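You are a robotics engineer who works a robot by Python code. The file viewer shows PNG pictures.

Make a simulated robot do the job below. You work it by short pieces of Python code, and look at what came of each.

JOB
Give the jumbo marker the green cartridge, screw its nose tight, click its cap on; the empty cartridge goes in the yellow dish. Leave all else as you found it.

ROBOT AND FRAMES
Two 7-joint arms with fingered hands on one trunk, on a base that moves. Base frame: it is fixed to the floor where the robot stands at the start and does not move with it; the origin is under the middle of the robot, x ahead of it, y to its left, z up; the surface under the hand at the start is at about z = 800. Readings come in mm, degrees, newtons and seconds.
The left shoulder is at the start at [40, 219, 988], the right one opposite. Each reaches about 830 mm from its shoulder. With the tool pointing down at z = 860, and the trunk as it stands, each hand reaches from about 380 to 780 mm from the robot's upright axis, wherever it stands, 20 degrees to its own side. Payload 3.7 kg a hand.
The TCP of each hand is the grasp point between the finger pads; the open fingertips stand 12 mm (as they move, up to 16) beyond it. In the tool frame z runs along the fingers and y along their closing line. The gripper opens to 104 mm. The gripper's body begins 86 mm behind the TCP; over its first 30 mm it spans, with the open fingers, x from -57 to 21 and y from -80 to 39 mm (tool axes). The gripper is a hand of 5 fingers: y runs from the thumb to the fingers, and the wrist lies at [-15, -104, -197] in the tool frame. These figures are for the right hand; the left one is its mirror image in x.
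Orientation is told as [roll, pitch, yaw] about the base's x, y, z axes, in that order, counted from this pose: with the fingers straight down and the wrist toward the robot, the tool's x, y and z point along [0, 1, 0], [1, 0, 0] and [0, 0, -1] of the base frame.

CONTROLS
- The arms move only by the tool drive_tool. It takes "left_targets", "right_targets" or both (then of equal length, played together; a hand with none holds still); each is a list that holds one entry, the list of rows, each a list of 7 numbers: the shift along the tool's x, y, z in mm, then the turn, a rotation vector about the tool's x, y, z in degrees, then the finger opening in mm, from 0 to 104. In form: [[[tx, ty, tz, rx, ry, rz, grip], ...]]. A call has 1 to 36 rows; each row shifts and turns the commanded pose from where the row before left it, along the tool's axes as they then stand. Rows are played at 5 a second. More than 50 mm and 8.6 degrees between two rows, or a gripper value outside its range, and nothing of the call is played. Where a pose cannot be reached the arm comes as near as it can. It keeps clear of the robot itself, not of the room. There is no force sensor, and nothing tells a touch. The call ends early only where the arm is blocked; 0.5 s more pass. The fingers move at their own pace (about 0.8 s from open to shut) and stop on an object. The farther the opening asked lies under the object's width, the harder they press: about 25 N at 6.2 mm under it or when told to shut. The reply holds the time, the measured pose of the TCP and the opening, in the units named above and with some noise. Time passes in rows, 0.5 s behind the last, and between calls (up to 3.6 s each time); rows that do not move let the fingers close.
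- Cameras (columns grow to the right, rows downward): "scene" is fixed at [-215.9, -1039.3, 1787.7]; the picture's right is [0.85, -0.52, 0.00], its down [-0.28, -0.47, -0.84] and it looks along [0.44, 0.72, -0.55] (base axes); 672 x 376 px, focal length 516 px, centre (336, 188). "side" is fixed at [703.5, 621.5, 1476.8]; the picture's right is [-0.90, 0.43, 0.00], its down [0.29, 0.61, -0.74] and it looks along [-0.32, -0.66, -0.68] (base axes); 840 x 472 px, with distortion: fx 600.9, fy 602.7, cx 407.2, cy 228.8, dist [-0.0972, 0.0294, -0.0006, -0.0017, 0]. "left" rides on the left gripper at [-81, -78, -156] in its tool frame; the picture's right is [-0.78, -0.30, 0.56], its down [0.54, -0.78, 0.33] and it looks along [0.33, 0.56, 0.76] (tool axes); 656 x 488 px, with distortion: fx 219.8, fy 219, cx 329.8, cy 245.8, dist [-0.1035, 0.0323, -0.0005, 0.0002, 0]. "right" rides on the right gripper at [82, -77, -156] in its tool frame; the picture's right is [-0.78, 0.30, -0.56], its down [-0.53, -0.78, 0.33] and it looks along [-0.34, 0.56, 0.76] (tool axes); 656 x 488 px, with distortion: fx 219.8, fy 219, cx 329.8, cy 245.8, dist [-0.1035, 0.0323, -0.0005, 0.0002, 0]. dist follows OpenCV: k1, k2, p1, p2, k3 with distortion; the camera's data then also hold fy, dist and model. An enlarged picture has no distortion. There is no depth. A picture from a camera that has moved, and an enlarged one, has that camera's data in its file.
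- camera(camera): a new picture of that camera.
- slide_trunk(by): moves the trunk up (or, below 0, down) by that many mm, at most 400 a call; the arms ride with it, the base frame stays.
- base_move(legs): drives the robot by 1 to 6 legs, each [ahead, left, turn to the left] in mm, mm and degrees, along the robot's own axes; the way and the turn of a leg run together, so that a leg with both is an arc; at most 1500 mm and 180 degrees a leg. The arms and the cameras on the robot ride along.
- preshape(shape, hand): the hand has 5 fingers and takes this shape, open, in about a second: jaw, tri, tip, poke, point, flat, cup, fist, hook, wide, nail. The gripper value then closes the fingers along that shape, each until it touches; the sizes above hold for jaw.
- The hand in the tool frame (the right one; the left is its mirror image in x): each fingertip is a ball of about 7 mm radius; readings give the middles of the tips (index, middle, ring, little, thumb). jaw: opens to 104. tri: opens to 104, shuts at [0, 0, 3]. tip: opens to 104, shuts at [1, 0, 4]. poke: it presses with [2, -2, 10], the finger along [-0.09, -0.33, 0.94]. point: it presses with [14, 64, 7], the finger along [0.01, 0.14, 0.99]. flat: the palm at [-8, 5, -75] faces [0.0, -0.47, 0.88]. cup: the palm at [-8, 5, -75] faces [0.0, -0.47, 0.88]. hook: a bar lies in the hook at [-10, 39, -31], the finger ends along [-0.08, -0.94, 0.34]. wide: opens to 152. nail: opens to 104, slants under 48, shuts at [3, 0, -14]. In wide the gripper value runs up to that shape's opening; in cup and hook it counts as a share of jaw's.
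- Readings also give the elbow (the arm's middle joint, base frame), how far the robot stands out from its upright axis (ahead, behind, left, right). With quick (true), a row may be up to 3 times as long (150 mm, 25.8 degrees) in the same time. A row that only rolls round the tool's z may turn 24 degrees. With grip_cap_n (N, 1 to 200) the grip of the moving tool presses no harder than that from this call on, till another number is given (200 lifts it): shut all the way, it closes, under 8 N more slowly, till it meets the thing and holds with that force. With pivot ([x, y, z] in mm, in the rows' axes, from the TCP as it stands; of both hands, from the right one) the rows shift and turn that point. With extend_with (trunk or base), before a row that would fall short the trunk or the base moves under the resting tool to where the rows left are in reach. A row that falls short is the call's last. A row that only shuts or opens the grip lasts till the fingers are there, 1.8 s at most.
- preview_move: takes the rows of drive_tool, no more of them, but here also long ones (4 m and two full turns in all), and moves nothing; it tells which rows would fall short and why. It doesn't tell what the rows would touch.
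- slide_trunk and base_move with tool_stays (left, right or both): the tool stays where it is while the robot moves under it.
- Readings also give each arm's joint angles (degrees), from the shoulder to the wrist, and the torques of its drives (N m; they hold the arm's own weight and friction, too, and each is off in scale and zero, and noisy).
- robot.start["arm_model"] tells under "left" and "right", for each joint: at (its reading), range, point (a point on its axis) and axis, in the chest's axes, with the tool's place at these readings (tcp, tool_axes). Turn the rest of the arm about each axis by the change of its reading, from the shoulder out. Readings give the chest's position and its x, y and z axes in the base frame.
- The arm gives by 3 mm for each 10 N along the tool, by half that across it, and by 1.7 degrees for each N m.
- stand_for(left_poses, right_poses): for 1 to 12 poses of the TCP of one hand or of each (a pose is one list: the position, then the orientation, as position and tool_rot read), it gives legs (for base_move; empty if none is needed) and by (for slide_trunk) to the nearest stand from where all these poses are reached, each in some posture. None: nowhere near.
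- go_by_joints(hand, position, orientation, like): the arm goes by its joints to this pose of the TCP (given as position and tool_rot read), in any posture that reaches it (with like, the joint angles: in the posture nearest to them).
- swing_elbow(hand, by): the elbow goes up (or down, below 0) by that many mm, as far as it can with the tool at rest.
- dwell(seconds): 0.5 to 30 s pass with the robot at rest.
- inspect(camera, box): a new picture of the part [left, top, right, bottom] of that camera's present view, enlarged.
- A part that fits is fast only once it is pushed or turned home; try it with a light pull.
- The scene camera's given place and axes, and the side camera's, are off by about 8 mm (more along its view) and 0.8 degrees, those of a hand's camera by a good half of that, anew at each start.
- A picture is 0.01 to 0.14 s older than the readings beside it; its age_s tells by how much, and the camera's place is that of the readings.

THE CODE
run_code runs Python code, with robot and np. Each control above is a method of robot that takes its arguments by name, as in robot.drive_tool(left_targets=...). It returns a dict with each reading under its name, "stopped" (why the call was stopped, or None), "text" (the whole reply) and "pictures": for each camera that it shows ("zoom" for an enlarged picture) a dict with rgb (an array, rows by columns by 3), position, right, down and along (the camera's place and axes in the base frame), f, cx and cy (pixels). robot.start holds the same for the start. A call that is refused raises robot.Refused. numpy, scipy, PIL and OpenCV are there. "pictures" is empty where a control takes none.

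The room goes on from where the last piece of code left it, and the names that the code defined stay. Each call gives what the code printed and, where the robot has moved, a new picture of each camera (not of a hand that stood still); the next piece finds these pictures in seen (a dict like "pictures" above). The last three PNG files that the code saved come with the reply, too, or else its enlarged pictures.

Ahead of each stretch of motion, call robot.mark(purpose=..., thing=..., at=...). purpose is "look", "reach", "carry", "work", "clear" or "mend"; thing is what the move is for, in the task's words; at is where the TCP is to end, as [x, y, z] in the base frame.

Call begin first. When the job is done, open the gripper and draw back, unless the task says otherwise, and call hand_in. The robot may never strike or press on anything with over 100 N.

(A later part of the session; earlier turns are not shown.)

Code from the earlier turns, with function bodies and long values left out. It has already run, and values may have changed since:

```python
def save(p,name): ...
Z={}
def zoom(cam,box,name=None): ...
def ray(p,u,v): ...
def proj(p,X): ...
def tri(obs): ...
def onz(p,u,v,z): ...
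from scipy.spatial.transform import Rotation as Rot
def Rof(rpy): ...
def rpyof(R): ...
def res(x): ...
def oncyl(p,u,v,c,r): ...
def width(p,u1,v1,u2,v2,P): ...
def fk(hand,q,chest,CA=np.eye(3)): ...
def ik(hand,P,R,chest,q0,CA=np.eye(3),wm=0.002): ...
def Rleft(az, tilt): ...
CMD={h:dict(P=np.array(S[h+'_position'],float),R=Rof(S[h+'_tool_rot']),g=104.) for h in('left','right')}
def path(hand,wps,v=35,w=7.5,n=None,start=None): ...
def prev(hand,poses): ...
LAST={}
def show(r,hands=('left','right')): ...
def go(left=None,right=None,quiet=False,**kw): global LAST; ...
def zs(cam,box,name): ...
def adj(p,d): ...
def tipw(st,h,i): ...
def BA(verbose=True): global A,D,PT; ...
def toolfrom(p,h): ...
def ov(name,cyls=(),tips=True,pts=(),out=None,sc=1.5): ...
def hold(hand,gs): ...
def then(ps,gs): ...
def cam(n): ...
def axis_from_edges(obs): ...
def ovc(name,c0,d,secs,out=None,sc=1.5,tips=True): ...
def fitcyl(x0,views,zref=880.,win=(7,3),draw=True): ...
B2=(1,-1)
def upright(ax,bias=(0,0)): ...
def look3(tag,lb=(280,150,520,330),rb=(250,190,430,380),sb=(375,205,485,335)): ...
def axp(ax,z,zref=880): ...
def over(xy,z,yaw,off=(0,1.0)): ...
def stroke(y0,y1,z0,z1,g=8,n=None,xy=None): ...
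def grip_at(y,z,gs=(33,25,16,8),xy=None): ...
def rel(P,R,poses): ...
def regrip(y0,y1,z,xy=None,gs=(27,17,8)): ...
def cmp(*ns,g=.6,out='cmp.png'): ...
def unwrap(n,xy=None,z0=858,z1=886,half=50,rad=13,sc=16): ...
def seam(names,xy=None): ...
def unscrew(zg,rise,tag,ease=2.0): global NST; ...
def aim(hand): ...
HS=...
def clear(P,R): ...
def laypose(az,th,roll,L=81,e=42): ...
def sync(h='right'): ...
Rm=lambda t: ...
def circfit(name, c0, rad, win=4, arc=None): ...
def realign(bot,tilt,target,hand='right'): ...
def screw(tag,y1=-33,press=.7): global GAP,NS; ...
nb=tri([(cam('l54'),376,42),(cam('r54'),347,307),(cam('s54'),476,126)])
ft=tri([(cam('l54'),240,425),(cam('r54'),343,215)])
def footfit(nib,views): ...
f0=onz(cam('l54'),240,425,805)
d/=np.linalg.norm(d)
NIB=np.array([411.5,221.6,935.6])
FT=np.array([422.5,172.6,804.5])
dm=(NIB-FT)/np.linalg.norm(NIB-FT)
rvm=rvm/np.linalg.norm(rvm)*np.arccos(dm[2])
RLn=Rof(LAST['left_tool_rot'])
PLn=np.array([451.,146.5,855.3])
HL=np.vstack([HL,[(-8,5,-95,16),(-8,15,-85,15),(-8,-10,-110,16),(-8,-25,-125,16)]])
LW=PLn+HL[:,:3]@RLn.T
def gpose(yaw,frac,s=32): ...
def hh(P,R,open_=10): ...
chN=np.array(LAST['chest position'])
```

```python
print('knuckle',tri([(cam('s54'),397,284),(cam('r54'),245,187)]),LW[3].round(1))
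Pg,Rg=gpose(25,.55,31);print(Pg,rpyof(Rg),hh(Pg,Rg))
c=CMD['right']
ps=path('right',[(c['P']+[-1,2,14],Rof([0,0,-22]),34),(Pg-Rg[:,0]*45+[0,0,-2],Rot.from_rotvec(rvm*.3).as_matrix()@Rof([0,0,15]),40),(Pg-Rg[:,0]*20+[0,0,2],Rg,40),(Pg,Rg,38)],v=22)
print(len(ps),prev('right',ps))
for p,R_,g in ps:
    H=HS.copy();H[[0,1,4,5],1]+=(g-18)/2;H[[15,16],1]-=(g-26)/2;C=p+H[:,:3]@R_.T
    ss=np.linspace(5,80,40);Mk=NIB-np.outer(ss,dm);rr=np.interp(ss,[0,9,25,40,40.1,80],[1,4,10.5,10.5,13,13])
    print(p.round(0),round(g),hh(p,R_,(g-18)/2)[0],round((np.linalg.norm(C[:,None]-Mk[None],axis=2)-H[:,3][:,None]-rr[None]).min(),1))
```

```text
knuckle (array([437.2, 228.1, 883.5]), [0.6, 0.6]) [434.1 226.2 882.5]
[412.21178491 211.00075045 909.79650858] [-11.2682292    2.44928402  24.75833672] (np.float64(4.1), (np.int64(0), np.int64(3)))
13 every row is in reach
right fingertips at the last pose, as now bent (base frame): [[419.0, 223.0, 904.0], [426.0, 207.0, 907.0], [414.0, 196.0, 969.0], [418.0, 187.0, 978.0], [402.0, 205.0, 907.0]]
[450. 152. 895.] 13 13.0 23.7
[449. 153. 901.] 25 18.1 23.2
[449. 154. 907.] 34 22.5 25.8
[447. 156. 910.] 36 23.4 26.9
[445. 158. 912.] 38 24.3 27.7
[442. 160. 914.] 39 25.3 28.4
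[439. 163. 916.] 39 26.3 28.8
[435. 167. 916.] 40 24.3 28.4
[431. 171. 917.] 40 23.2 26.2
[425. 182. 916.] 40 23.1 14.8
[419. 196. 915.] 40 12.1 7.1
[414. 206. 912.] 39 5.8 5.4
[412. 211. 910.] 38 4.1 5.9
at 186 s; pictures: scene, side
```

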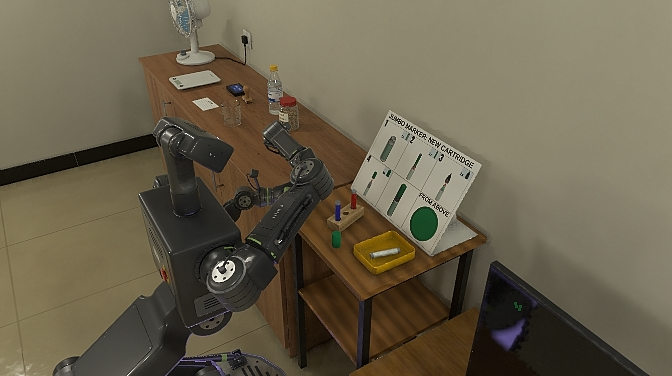

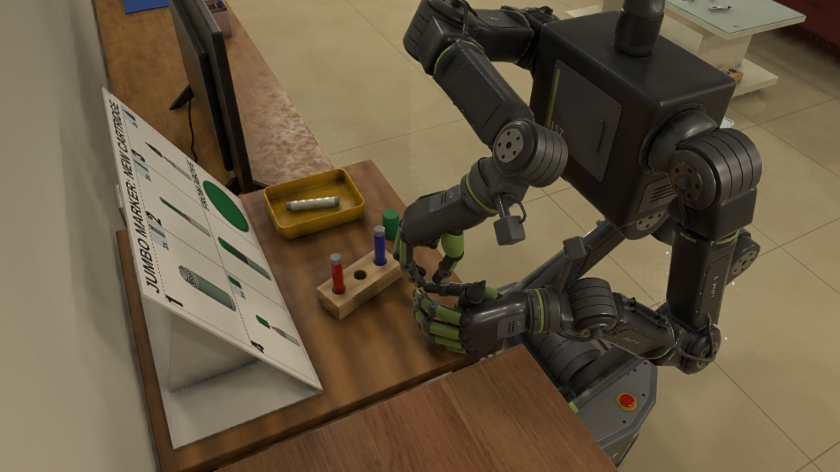

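```python
ps=path('right',[(c['P']+[-1,2,14],Rof([0,0,-22]),34),(Pg-Rg[:,0]*45+[0,0,-2],Rot.from_rotvec(rvm*.3).as_matrix()@Rof([0,0,15]),40),(Pg-Rg[:,0]*20+[0,0,2],Rg,40),(Pg,Rg,38)],n=16)
robot.mark(purpose='mend',thing='jumbo marker',at=[float(x) for x in Pg])
r=go(right=ps)
zs('left',[220,110,400,330],'l55');zs('right',[260,230,400,345],'r55');zs('side',[420,240,530,335],'s55')
```

```text
t 189.6 stopped None
right [411.5, 210.8, 910.2] [-11.3, 2.7, 24.7] w 39.0 | cmd [412.2 211.  909.8] [-11.3   2.4  24.8] 38.0
   tips [[8.6, 26.3, 4.0], [-9.5, 24.8, 4.4], [-26.3, -6.7, -55.0], [-36.4, -8.5, -62.5], [0.2, -27.4, 3.3]]
   q [115.0, -17.7, -90.6, 75.1, -100.8, 84.4, -114.0] tq [10.52, 6.46, 5.71, -2.61, -0.5, -0.2, 0.22]
chest [0.3, 2.3, 986.3]
at 190 s; pictures: scene, right, side, l55.png, r55.png, s55.png
```

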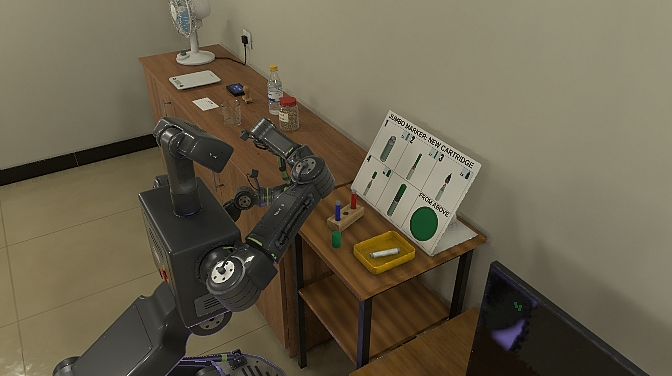

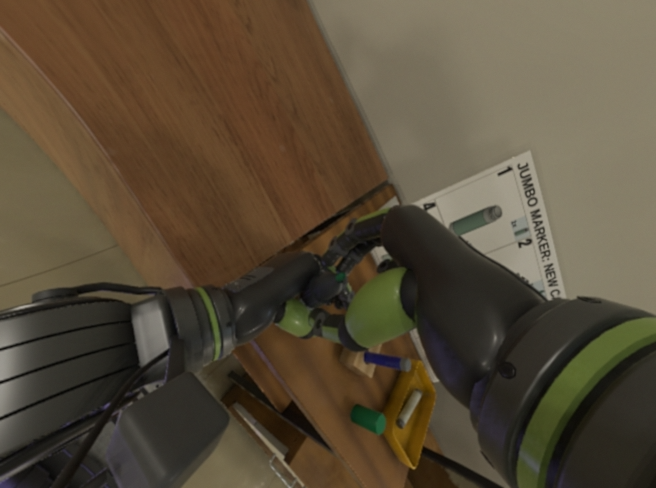

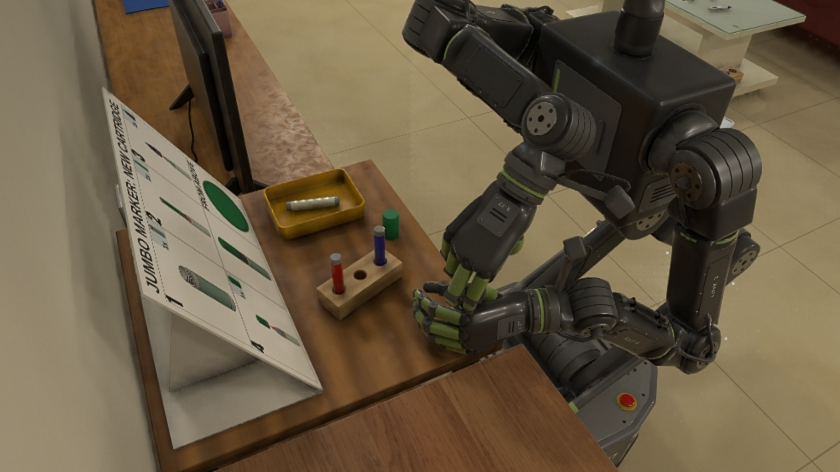

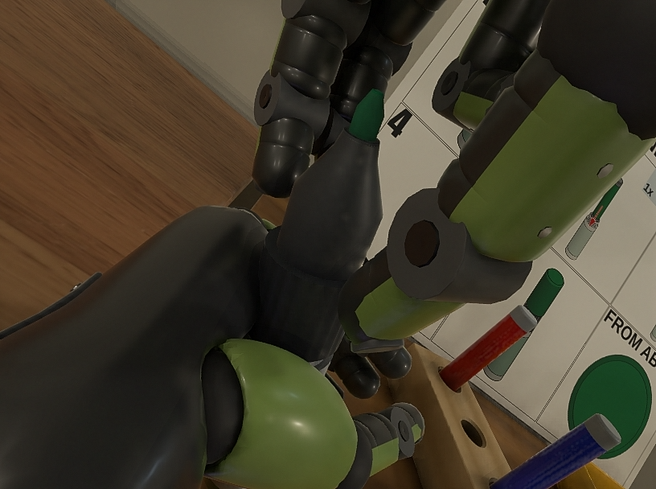

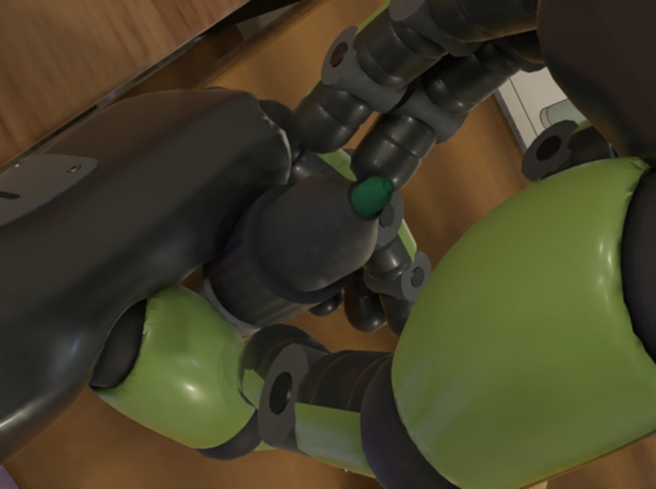

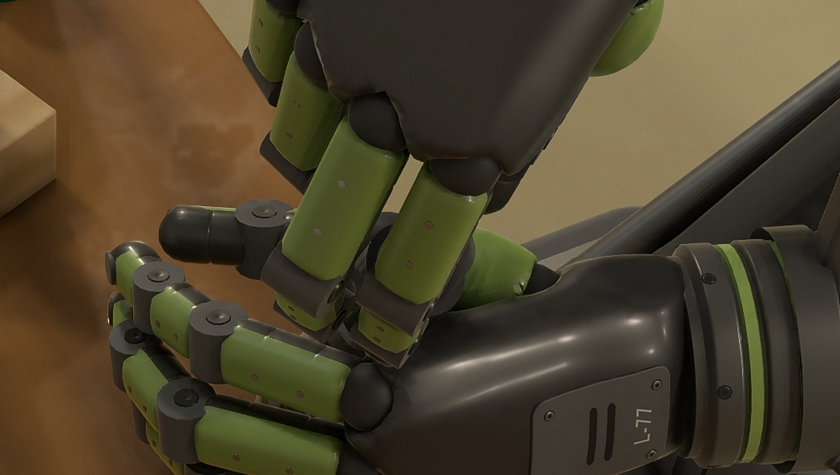

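```python
nb=tri([(cam('l55'),377,92),(cam('r55'),385,185)]);ti=tri([(cam('l55'),280,172),(cam('r55'),322,122)]);tt=tri([(cam('l55'),378,305),(cam('r55'),279,364)])
print(nb,ti,tt,[tipw(LAST,'right',i).round(1) for i in(0,1,4)])
R=Rof(LAST['right_tool_rot']);T=np.array(LAST['right_fingertips']);Pe=((ti[0]-R@T[0])+(tt[0]-R@T[4]))/2
for s in(0,25,31,34,40): print(s,(R.T@(nb[0]-dm*s-Pe)).round(1))
ovc('l55',nb[0],-dm,[(0,1),(25,10.5),(40,13)]);ovc('r55',nb[0],-dm,[(0,1),(25,10.5),(40,13)])
```

```text
(array([409.8, 221.4, 935.1]), [0.6, 0.6]) (array([432.1, 227. , 902.9]), [0.6, 0.6]) (array([387.5, 197.8, 909. ]), [0.5, 0.5]) [array([431.9, 228.6, 903.4]), array([438.2, 211.9, 906.6]), array([386.7, 198.9, 908.2])]
0 [  6.7   1.8 -26.7]
25 [ 2.7  1.1 -2. ]
31 [1.7 0.9 3.9]
34 [1.3 0.8 6.9]
40 [ 0.3  0.6 12.8]
at 190 s; pictures: l55_ov.png, r55_ov.png
```

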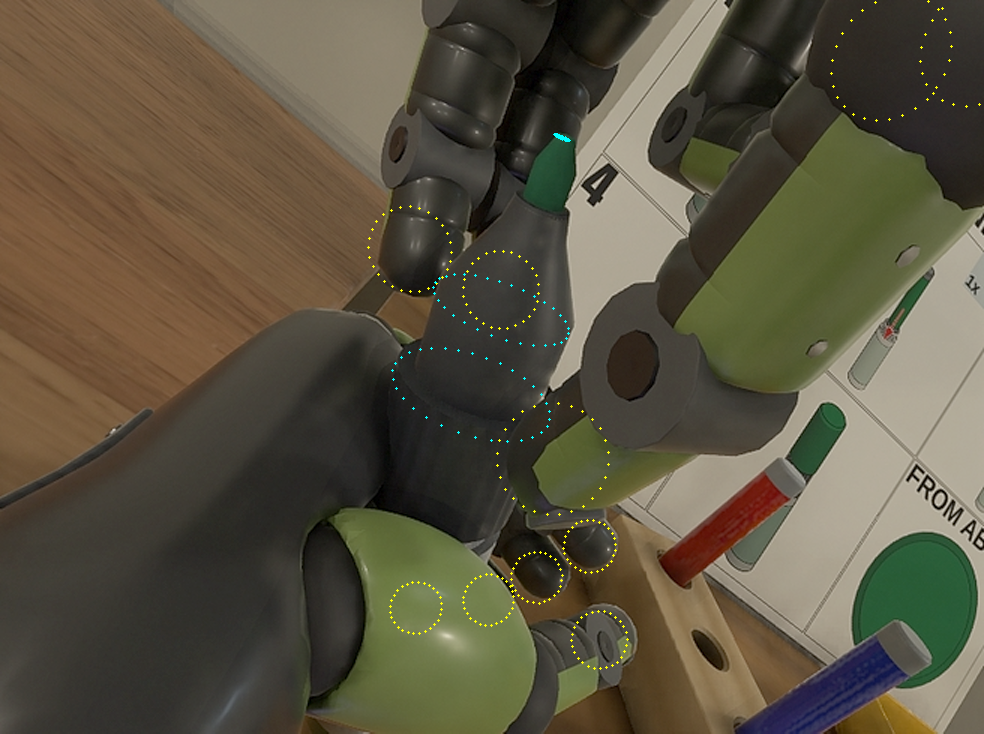

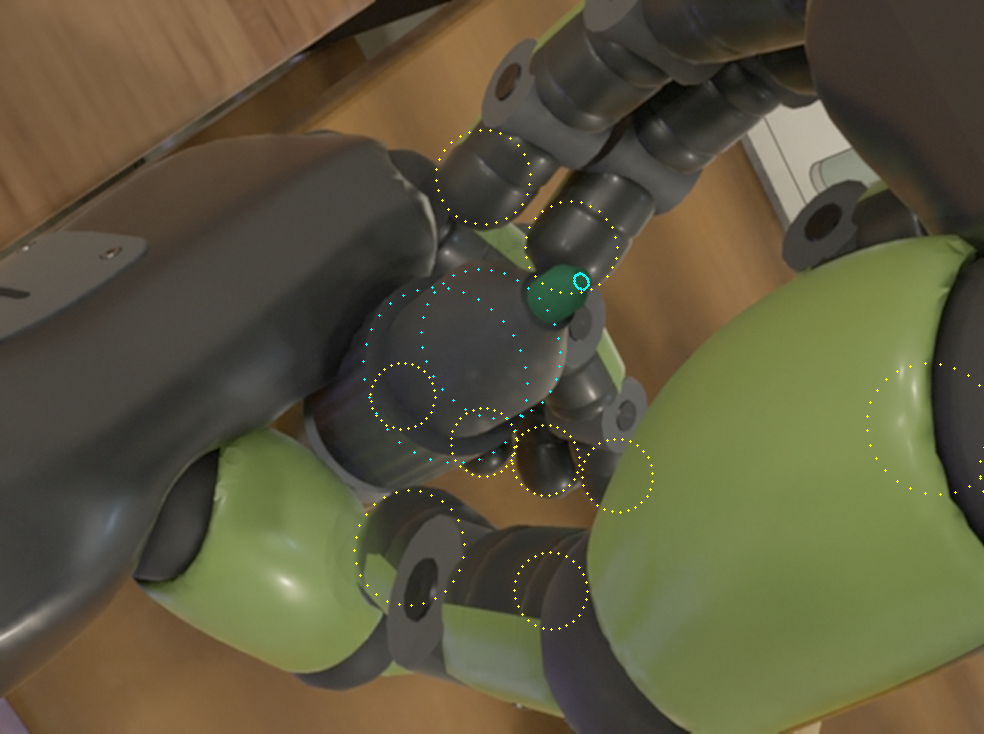

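```python
c=CMD['right'];R=c['R'];P=c['P']+R@np.array([1.4,-.4,2.6])
robot.mark(purpose='mend',thing='jumbo marker',at=[float(x) for x in P])
r=go(right=[((P+c['P'])/2,R,32)]+[(P,R,g) for g in(27,22,17,10,4)],grip_cap_n=18)
zs('left',[220,110,400,360],'l56');zs('right',[260,230,400,345],'r56');zs('side',[420,240,530,335],'s56')
```

```text
t 191.9 stopped None
right [412.1, 211.3, 906.7] [-11.4, 2.4, 24.8] w 19.6 | cmd [411.4 211.6 907. ] [-11.3   2.4  24.8] 4
   tips [[8.9, 15.0, 3.0], [-8.2, 16.0, 3.8], [-24.8, -6.8, -64.3], [-35.9, -7.2, -69.2], [1.0, -14.1, 2.4]]
   q [114.8, -17.7, -90.8, 75.4, -101.0, 84.2, -113.7] tq [10.43, 5.95, 5.61, -2.63, -0.42, -0.11, 0.06]
chest [0.3, 2.2, 986.3]
at 192 s; pictures: scene, right, side, l56.png, r56.png, s56.png
```

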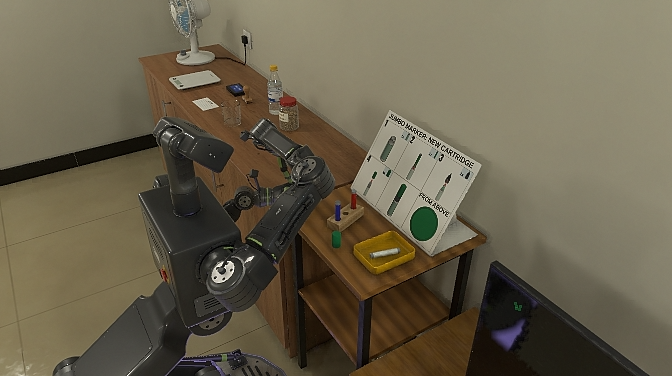

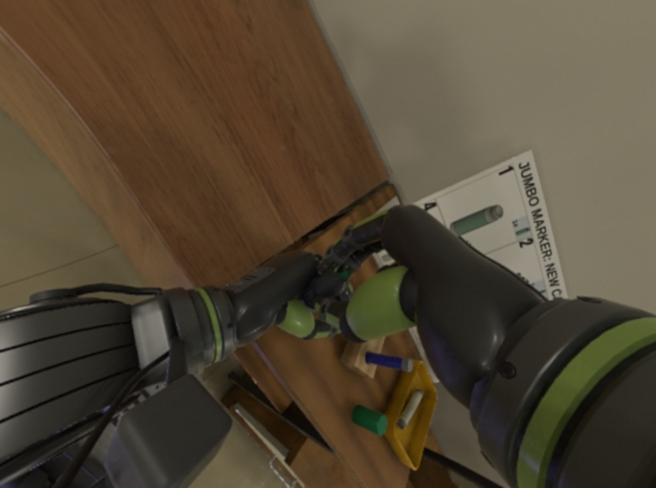

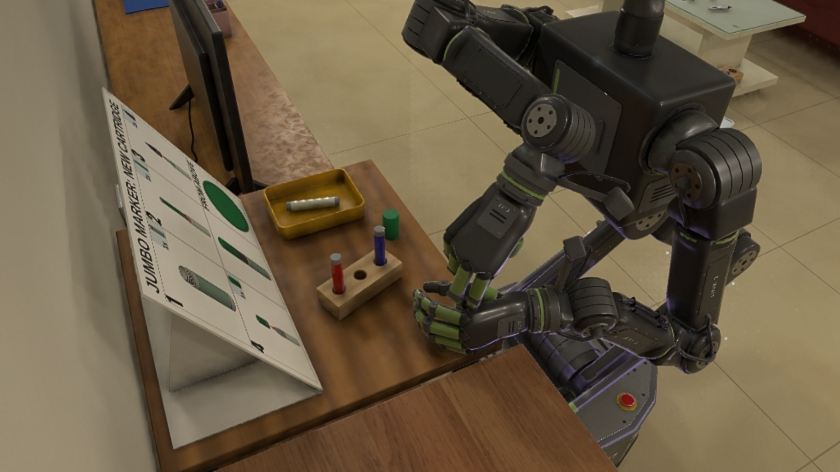

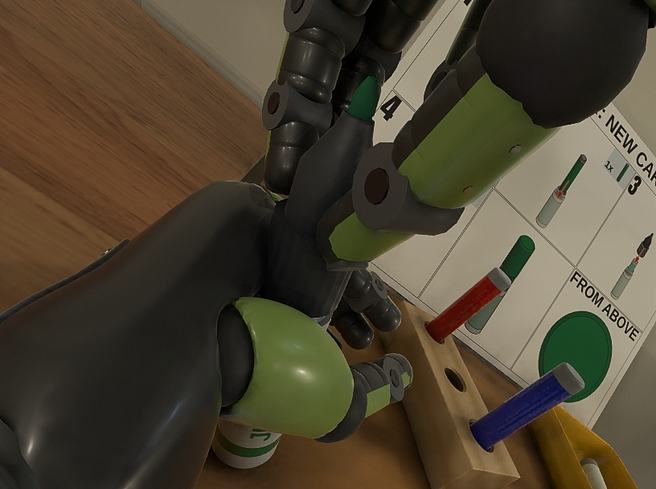

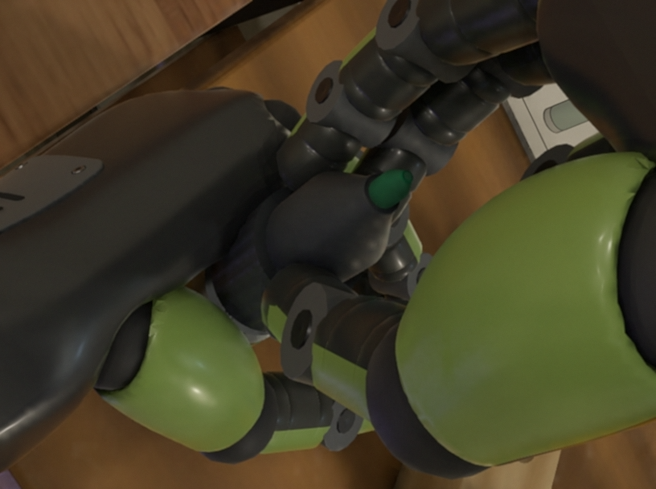

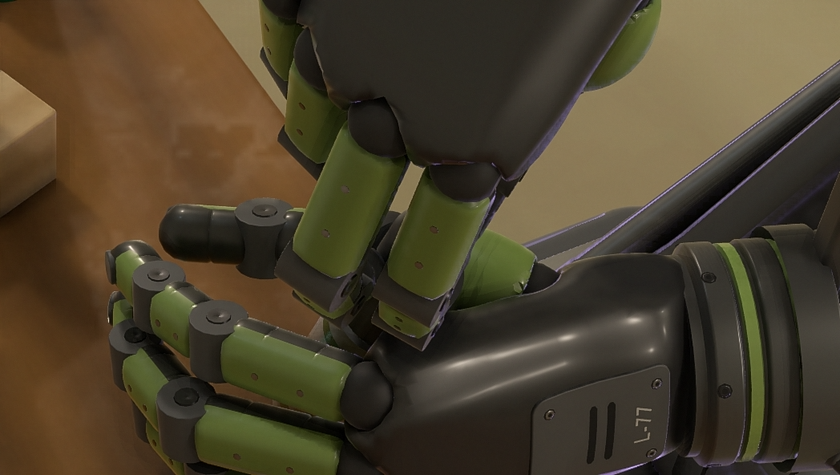

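```python
nb=tri([(cam('l56'),372,77),(cam('r56'),408,177)]);print(nb)
f0=onz(cam('l56'),245,445,805);print(f0,np.linalg.norm(nb[0]-f0))
# foot: on that ray, 140.6 mm from the nib
o,rd=ray(cam('l56'),245,445);ts=np.linspace(120,220,1001);cand=o+np.outer(ts,rd);i=np.argmin(np.abs(np.linalg.norm(cand-nb[0],axis=1)-140.6)+100*(cand[:,2]>812));print(cand[i])
foot=(f0+cand[i])/2;d=(nb[0]-foot);d/=np.linalg.norm(d);print('lean',np.degrees(np.arccos(d[2])),d)
rv=np.cross(d,[0,0,1.]);rv=rv/np.linalg.norm(rv)*np.arccos(d[2]);c=CMD['right']
TG=np.array([454.1,145.5]);Qf=Rot.from_euler('z',10,degrees=True)*Rot.from_rotvec(rv)
def mk(t,xy,lift):
    Q=Rot.from_rotvec(Qf.as_rotvec()*t).as_matrix();ang=np.arccos((Q@d)[2]);f=np.r_[xy,800.3+13*np.sin(ang)+lift]
    return f+Q@(c['P']-foot),Q@c['R'],4
wp=[mk(.25,foot[:2]+[1,-1],2.5),mk(.7,foot[:2]*.6+TG*.4,4),mk(1,TG,3.5)]
ps=path('right',wp,n=11);print(prev('right',ps)[:80],ps[-1][0],rpyof(ps[-1][1]))
robot.mark(purpose='mend',thing='jumbo marker',at=[float(x) for x in ps[-1][0]])
r=go(left=hold('left',[14,24,36,46,50]),right=ps)
zs('left',[280,170,470,350],'l57');zs('right',[240,230,400,355],'r57');zs('side',[385,235,475,335],'s57');zs('scene',[285,155,345,225],'c18')
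cmp('l57','r57')
```

```text
(array([414.5, 221.3, 935.8]), [0.4, 0.4])
[415.8 171.5 805. ] 139.96560291728818
[416.29035701 171.29248207 804.39811359]
lean 20.84852644171683 [-0.01101447  0.3557281   0.93452458]
every row is in reach
right fingertips at the last pose, as now bent (base frame [450.49380225 146.02792971 913.73771298] [ 7.95549792 -5.67641124 34.21052137]
t 195.1 stopped None
left [450.9, 146.3, 854.8] [-82.4, -5.8, 29.9] w 49.4 | cmd [450.7 146.4 855.6] [-82.4  -5.7  29.9] 50
   tips [[-5.5, 32.2, 3.7], [11.6, 31.9, 3.9], [27.6, 31.9, 0.3], [42.0, 34.2, -13.2], [-0.3, -33.6, 3.5]]
   q [-5.6, 12.9, 4.8, 137.5, 37.5, -45.8, 66.2] tq [4.56, 2.36, 0.4, 8.75, 0.19, 0.8, 0.03]
right [450.2, 145.5, 914.5] [7.9, -5.5, 33.9] w 19.8 | cmd [450.5 146.  913.7] [ 8.  -5.7 34.2] 4.0
   tips [[8.9, 15.0, 3.0], [-8.2, 16.0, 3.8], [-25.2, -4.6, -63.9], [-37.4, -6.4, -69.9], [1.0, -14.1, 2.4]]
   q [105.3, 9.2, -86.6, 96.7, -106.9, 64.4, -116.6] tq [12.02, 1.49, 7.55, -1.68, -0.45, -0.6, 0.19]
chest [0.2, 0.6, 986.9]
at 195 s; pictures: scene, right, left, side, s57.png, c18.png, cmp.png
```

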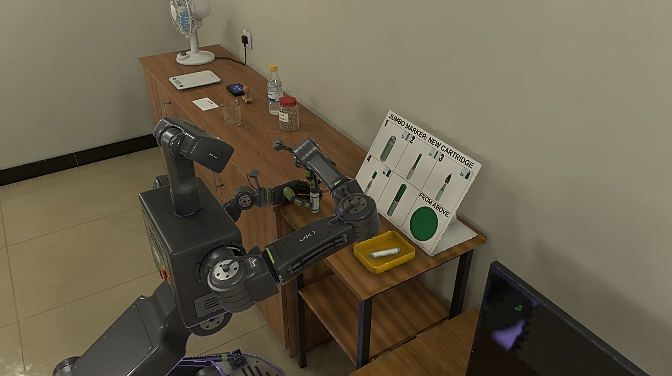

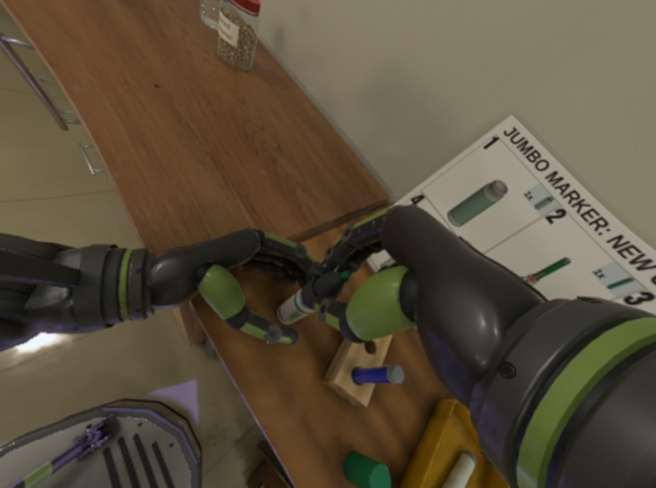

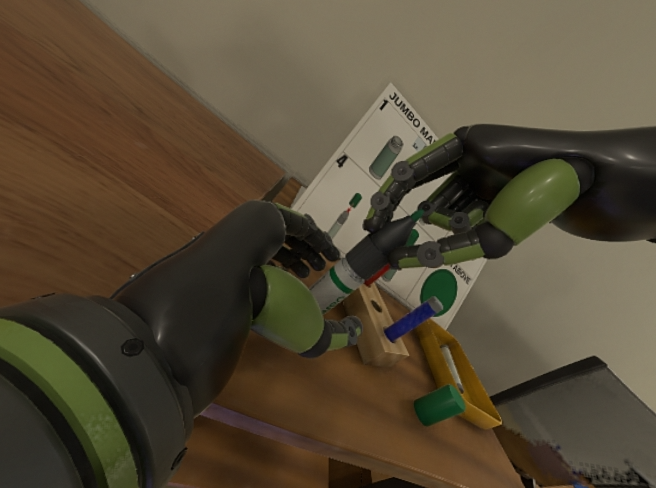

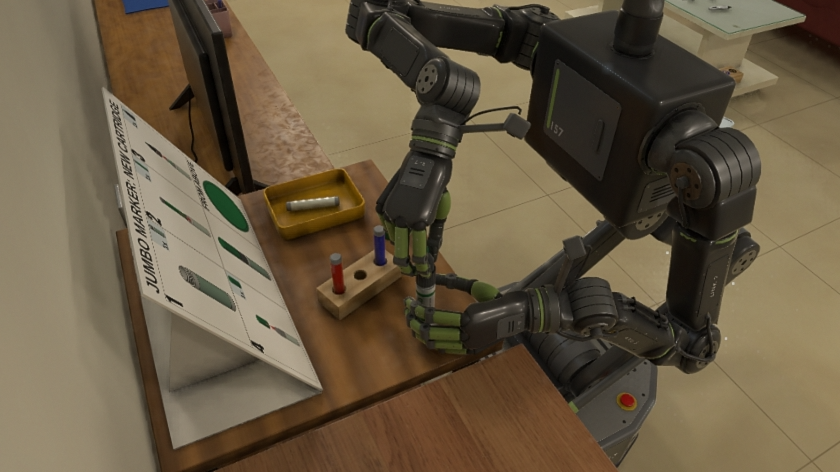

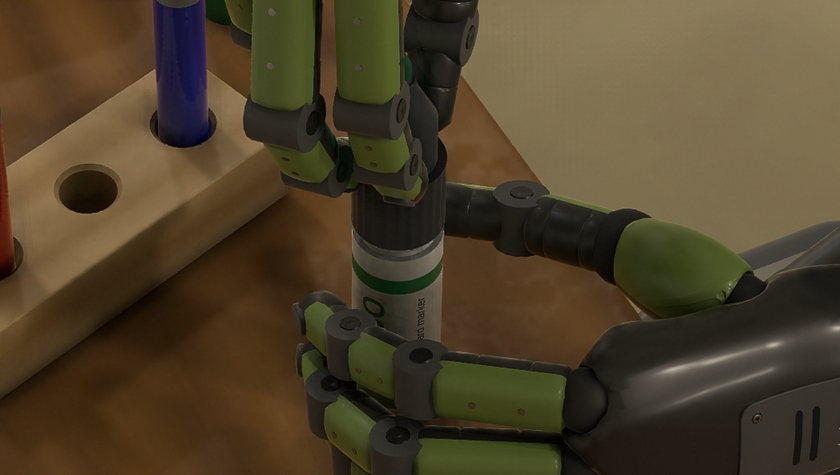

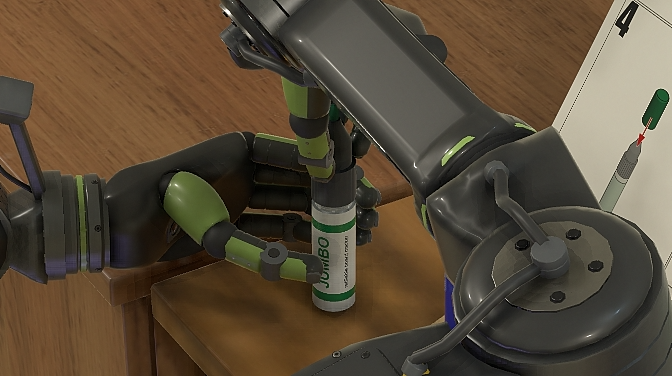

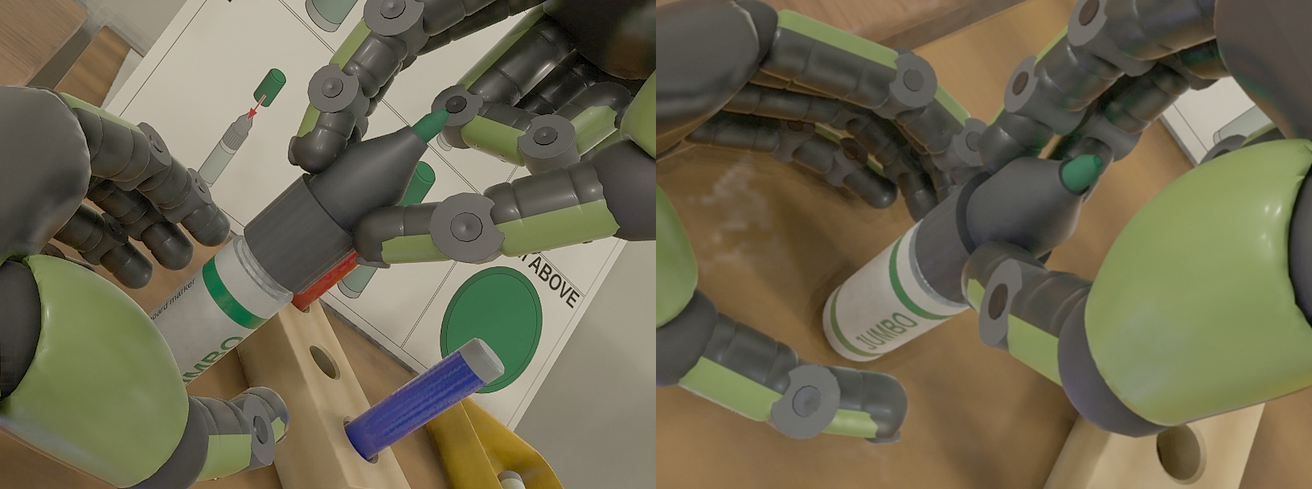

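```python
nb=tri([(cam('l57'),446,111),(cam('r57'),442,160)]);print('nib',nb)
ax=fitcyl([453,145.5,0,0],{'l57':[(845,874,13,B2),(884,900,13,B2)],'r57':[(808,874,13,B2)],'s57':[(850,900,13,B2)],'c18':[(810,890,13,B2)]},zref=856,win=(12,5,3),draw=False)
ti=tri([(cam('l57'),211,227),(cam('s57'),321,312)]);tt=tri([(cam('r57'),222,402),(cam('l57'),264,412)]);print(ti,tt,[tipw(LAST,'left',i).round(1) for i in(0,4)])
Rl_=Rof(LAST['left_tool_rot']);print('axis in left tool',(Rl_.T@(axp(ax,856,856)-np.array([451.,146.4,855]))).round(1))
for k in('l57','r57','s57'): ovc(k,axp(ax,nb[0][2],856),[-ax[2],-ax[3],-1],[(0,1),(40,13),(64,13),(68.6,13),(140.6,13)])
```

```text
nib (array([452.1, 146. , 946.5]), [0.1, 0.1])
axis [451.13 147.77] tilt deg [ 0.49 -0.64] {('l57', 13, 1): (-0.16, 24), ('l57', 13, -1): (0.12, 22), ('r57', 13, 1): (0.32, 34), ('r57', 13, -1): (0.05, 33), ('s57', 13, 1): (-0.04, 25), ('s57', 13, -1): (0.03, 24), ('c18', 13, 1): (0.12, 40), ('c18', 13, -1): (0.18, 36)}
(array([480.3, 157.9, 865.9]), [0.1, 0.1]) (array([423. , 127.6, 855.4]), [0.1, 0.1]) [array([480.4, 158.2, 863. ]), array([423.7, 126.6, 851.2])]
axis in left tool [-0.8  0.9 -1.2]
at 195 s; pictures: l57_ov.png, r57_ov.png, s57_ov.png
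```

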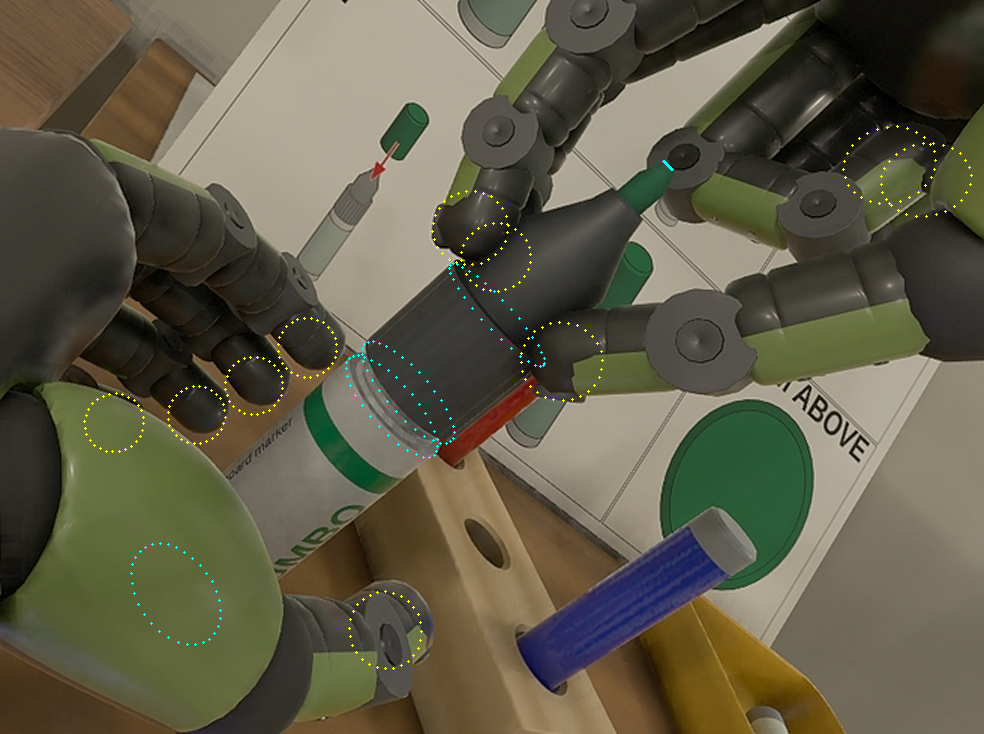

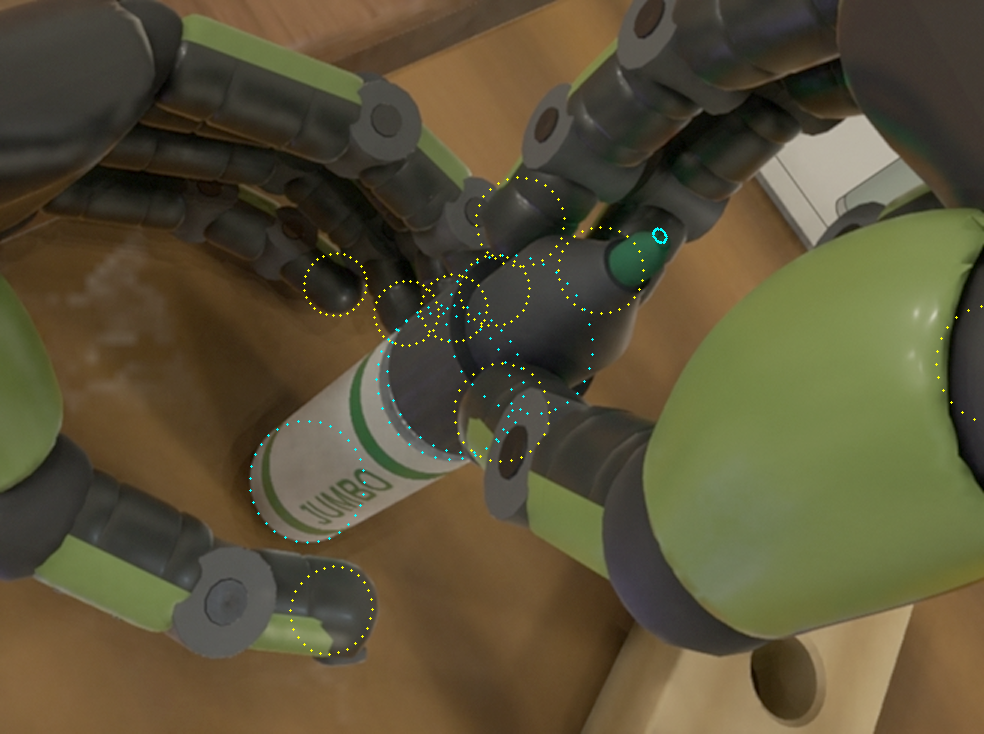

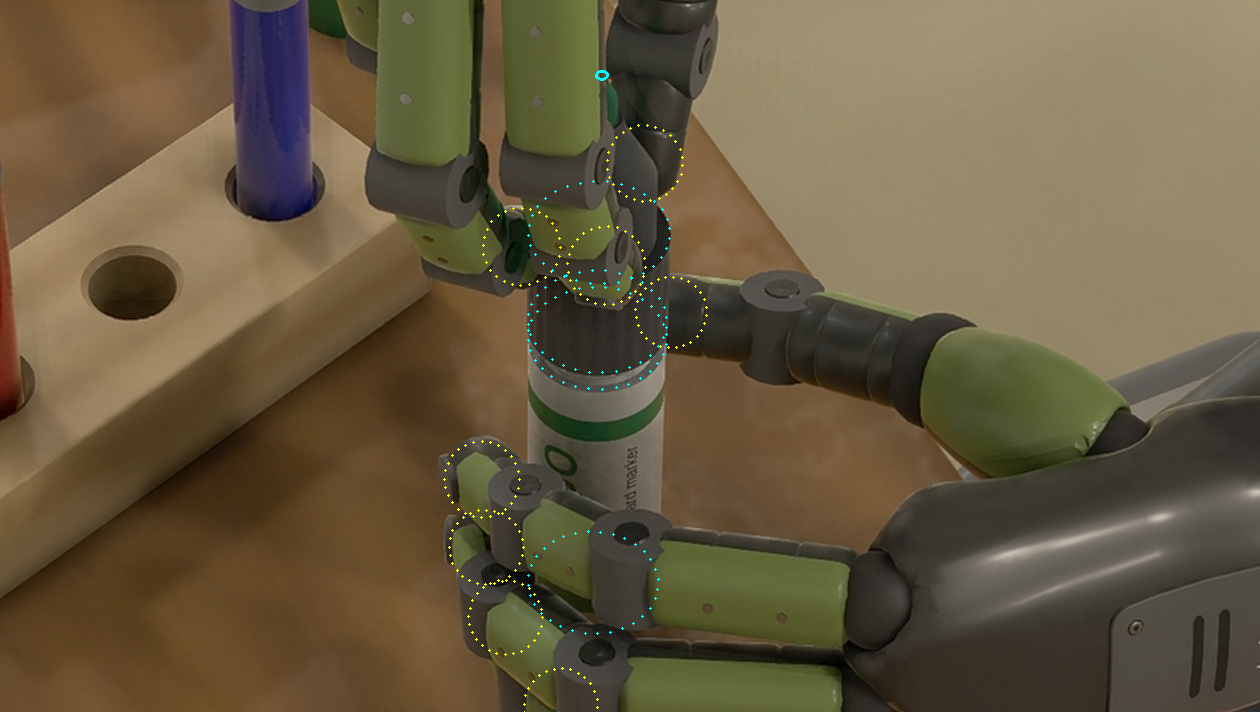

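```python
P,R=realign([450.7,148.3,805.3],(0.4,-0.6),[453.7,145.3,802.5])
robot.mark(purpose='mend',thing='jumbo marker',at=[float(x) for x in P-[0,0,2.8]])
r=go(right=path('right',[(P,R,None)],n=3)+[(P-[0,0,1.6],R,4),(P-[0,0,2.8],R,4)])
zs('left',[280,170,470,350],'l58');zs('right',[240,230,400,355],'r58');zs('side',[385,235,475,335],'s58');zs('scene',[285,155,345,225],'c19')
ax=fitcyl([453.7,145.3,0,0],{'l58':[(845,870,13,B2),(880,896,13,B2)],'r58':[(804,870,13,B2)],'s58':[(850,896,13,B2)],'c19':[(806,886,13,B2)]},zref=856,win=(12,5,3),draw=False)
print('axis in left tool',(Rl_.T@(axp(ax,856,856)-np.array([451.,146.4,855]))).round(1))
M=axp(ax,870,856)[:2];seam(['l58']);cmp('l58','c19')
```

```text
t 196.4 stopped None
right [453.3, 142.6, 909.3] [7.4, -5.7, 34.0] w 19.1 | cmd [452.7 144.2 908.2] [ 7.2 -5.7 34.3] 4
   tips [[8.9, 15.0, 3.0], [-7.5, 16.2, 2.3], [-24.1, -4.1, -65.7], [-37.4, -6.4, -69.9], [1.0, -13.6, 2.7]]
   q [105.0, 9.4, -87.1, 97.0, -107.7, 64.2, -116.6] tq [10.72, 2.48, 6.75, -1.13, -0.25, -0.5, -0.02]
chest [-0.0, 0.6, 987.0]
axis [453.35 146.81] tilt deg [-0.25 -1.23] {('l58', 13, -1): (0.4, 21), ('l58', 13, 1): (-0.17, 17), ('r58', 13, 1): (0.13, 31), ('r58', 13, -1): (-0.06, 31), ('s58', 13, 1): (0.01, 21), ('s58', 13, -1): (-0.08, 22), ('c19', 13, 1): (0.13, 40), ('c19', 13, -1): (0.13, 35)}
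axis in left tool [-0.9  2.3  0.7]
l58 ring top 866.06 white top above ring 8.06
at 196 s; pictures: scene, right, side, c19.png, seam.png, cmp.png
```

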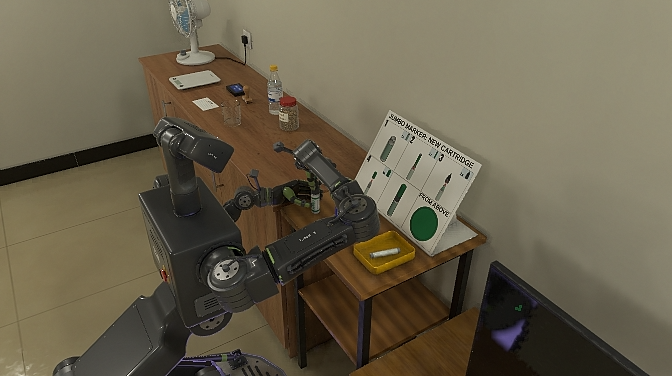

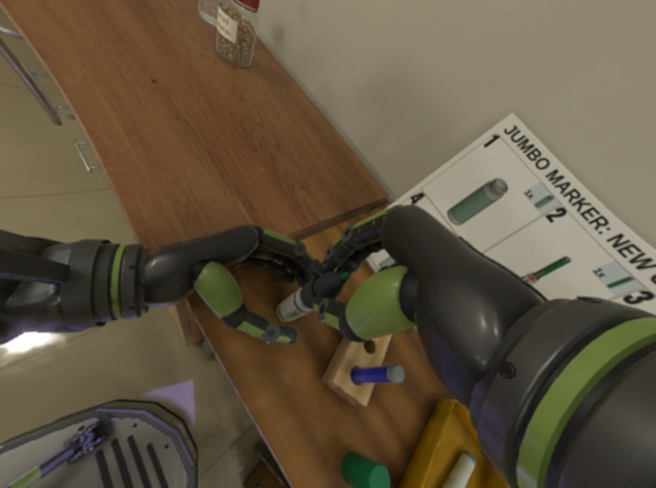

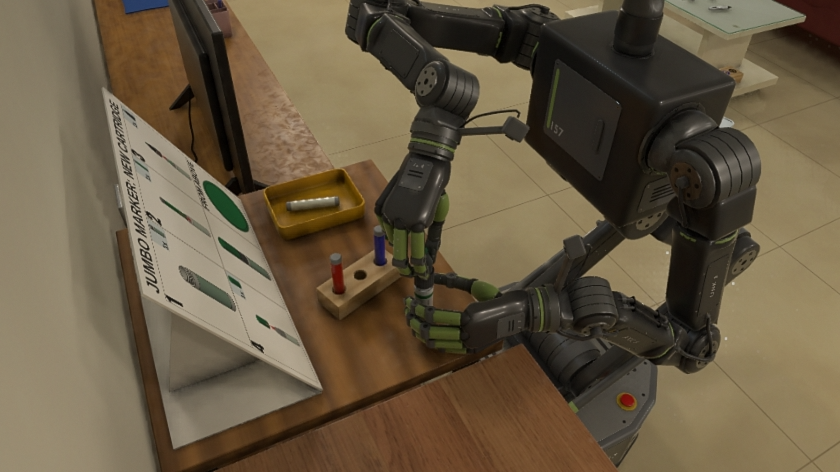

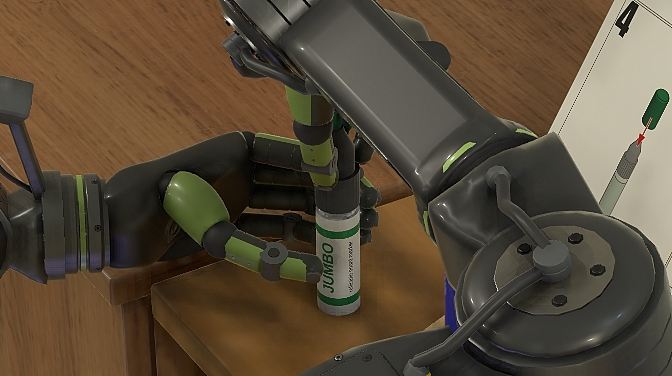

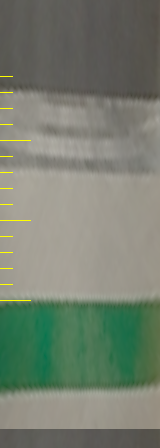

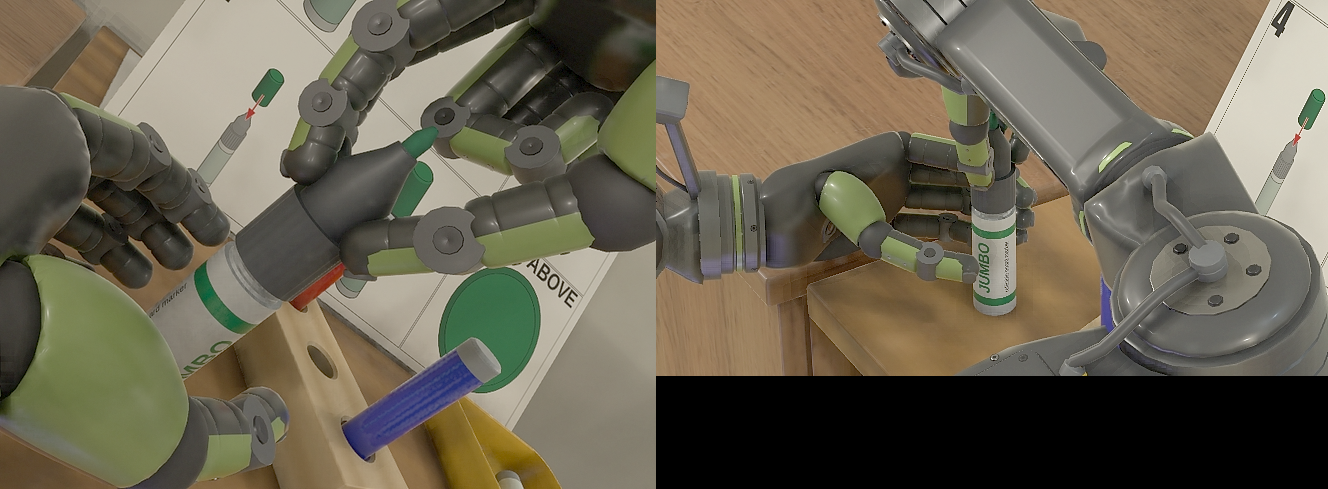

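```python
c=CMD['left'];zt=c['R'][:,2].copy();zt[2]=0;zt/=np.linalg.norm(zt);Pn=c['P']-1.6*zt
robot.mark(purpose='mend',thing='barrel of the jumbo marker',at=[float(x) for x in Pn])
r=go(left=[(Pn,c['R'],g) for g in(42,35,30,25,18,10)],grip_cap_n=200)
def leftcheck(tag,x0=None,draw=False):
    zs('left',[300,200,440,340],'l'+tag);zs('right',[240,230,400,355],'r'+tag);zs('side',[385,235,475,335],'s'+tag)
    ax=fitcyl([*(M if x0 is None else x0),0,0],{'l'+tag:[(856,871,13,B2),(880,895,13,B2)],'r'+tag:[(804,870,13,B2)],'s'+tag:[(858,895,13,B2)]},zref=856,win=(10,5,3),draw=draw)
    Pl_,Rl_=toolfrom(Z['l'+tag],'left');print('axis in left tool',(Rl_.T@(axp(ax,856,856)-Pl_)).round(1),(Rl_.T@(axp(ax,856,856)-np.array(LAST['left_position']))).round(1));return ax
ax=leftcheck('59');zs('scene',[285,155,345,225],'c20');cmp('r59','c20')
```

```text
t 198.7 stopped None
left [449.2, 146.6, 856.0] [-82.4, -5.8, 29.9] w 23.5 | cmd [449.8 147.8 855.6] [-82.4  -5.7  29.9] 10
   tips [[-5.3, 20.3, 4.3], [11.1, 19.0, 3.0], [28.1, 16.8, -0.3], [42.0, 18.2, -13.1], [-0.2, -14.9, 2.4]]
   q [-5.8, 13.1, 5.0, 137.5, 37.8, -45.7, 66.2] tq [3.81, 3.48, 0.73, 7.94, 0.24, 0.88, -0.03]
chest [-0.0, 0.6, 987.0]
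axis [452.77 145.24] tilt deg [-0.51 -1.11] {('l59', 13, 1): (0.14, 16), ('l59', 13, -1): (0.19, 15), ('r59', 13, 1): (0.15, 20), ('r59', 13, -1): (-0.0, 33), ('s59', 13, -1): (0.08, 19), ('s59', 13, 1): (0.05, 18)}
axis in left tool [-0.1  1.5  2.9] [-0.1  2.4  3. ]
at 199 s; pictures: scene, left, side, s59.png, c20.png, cmp.png
```

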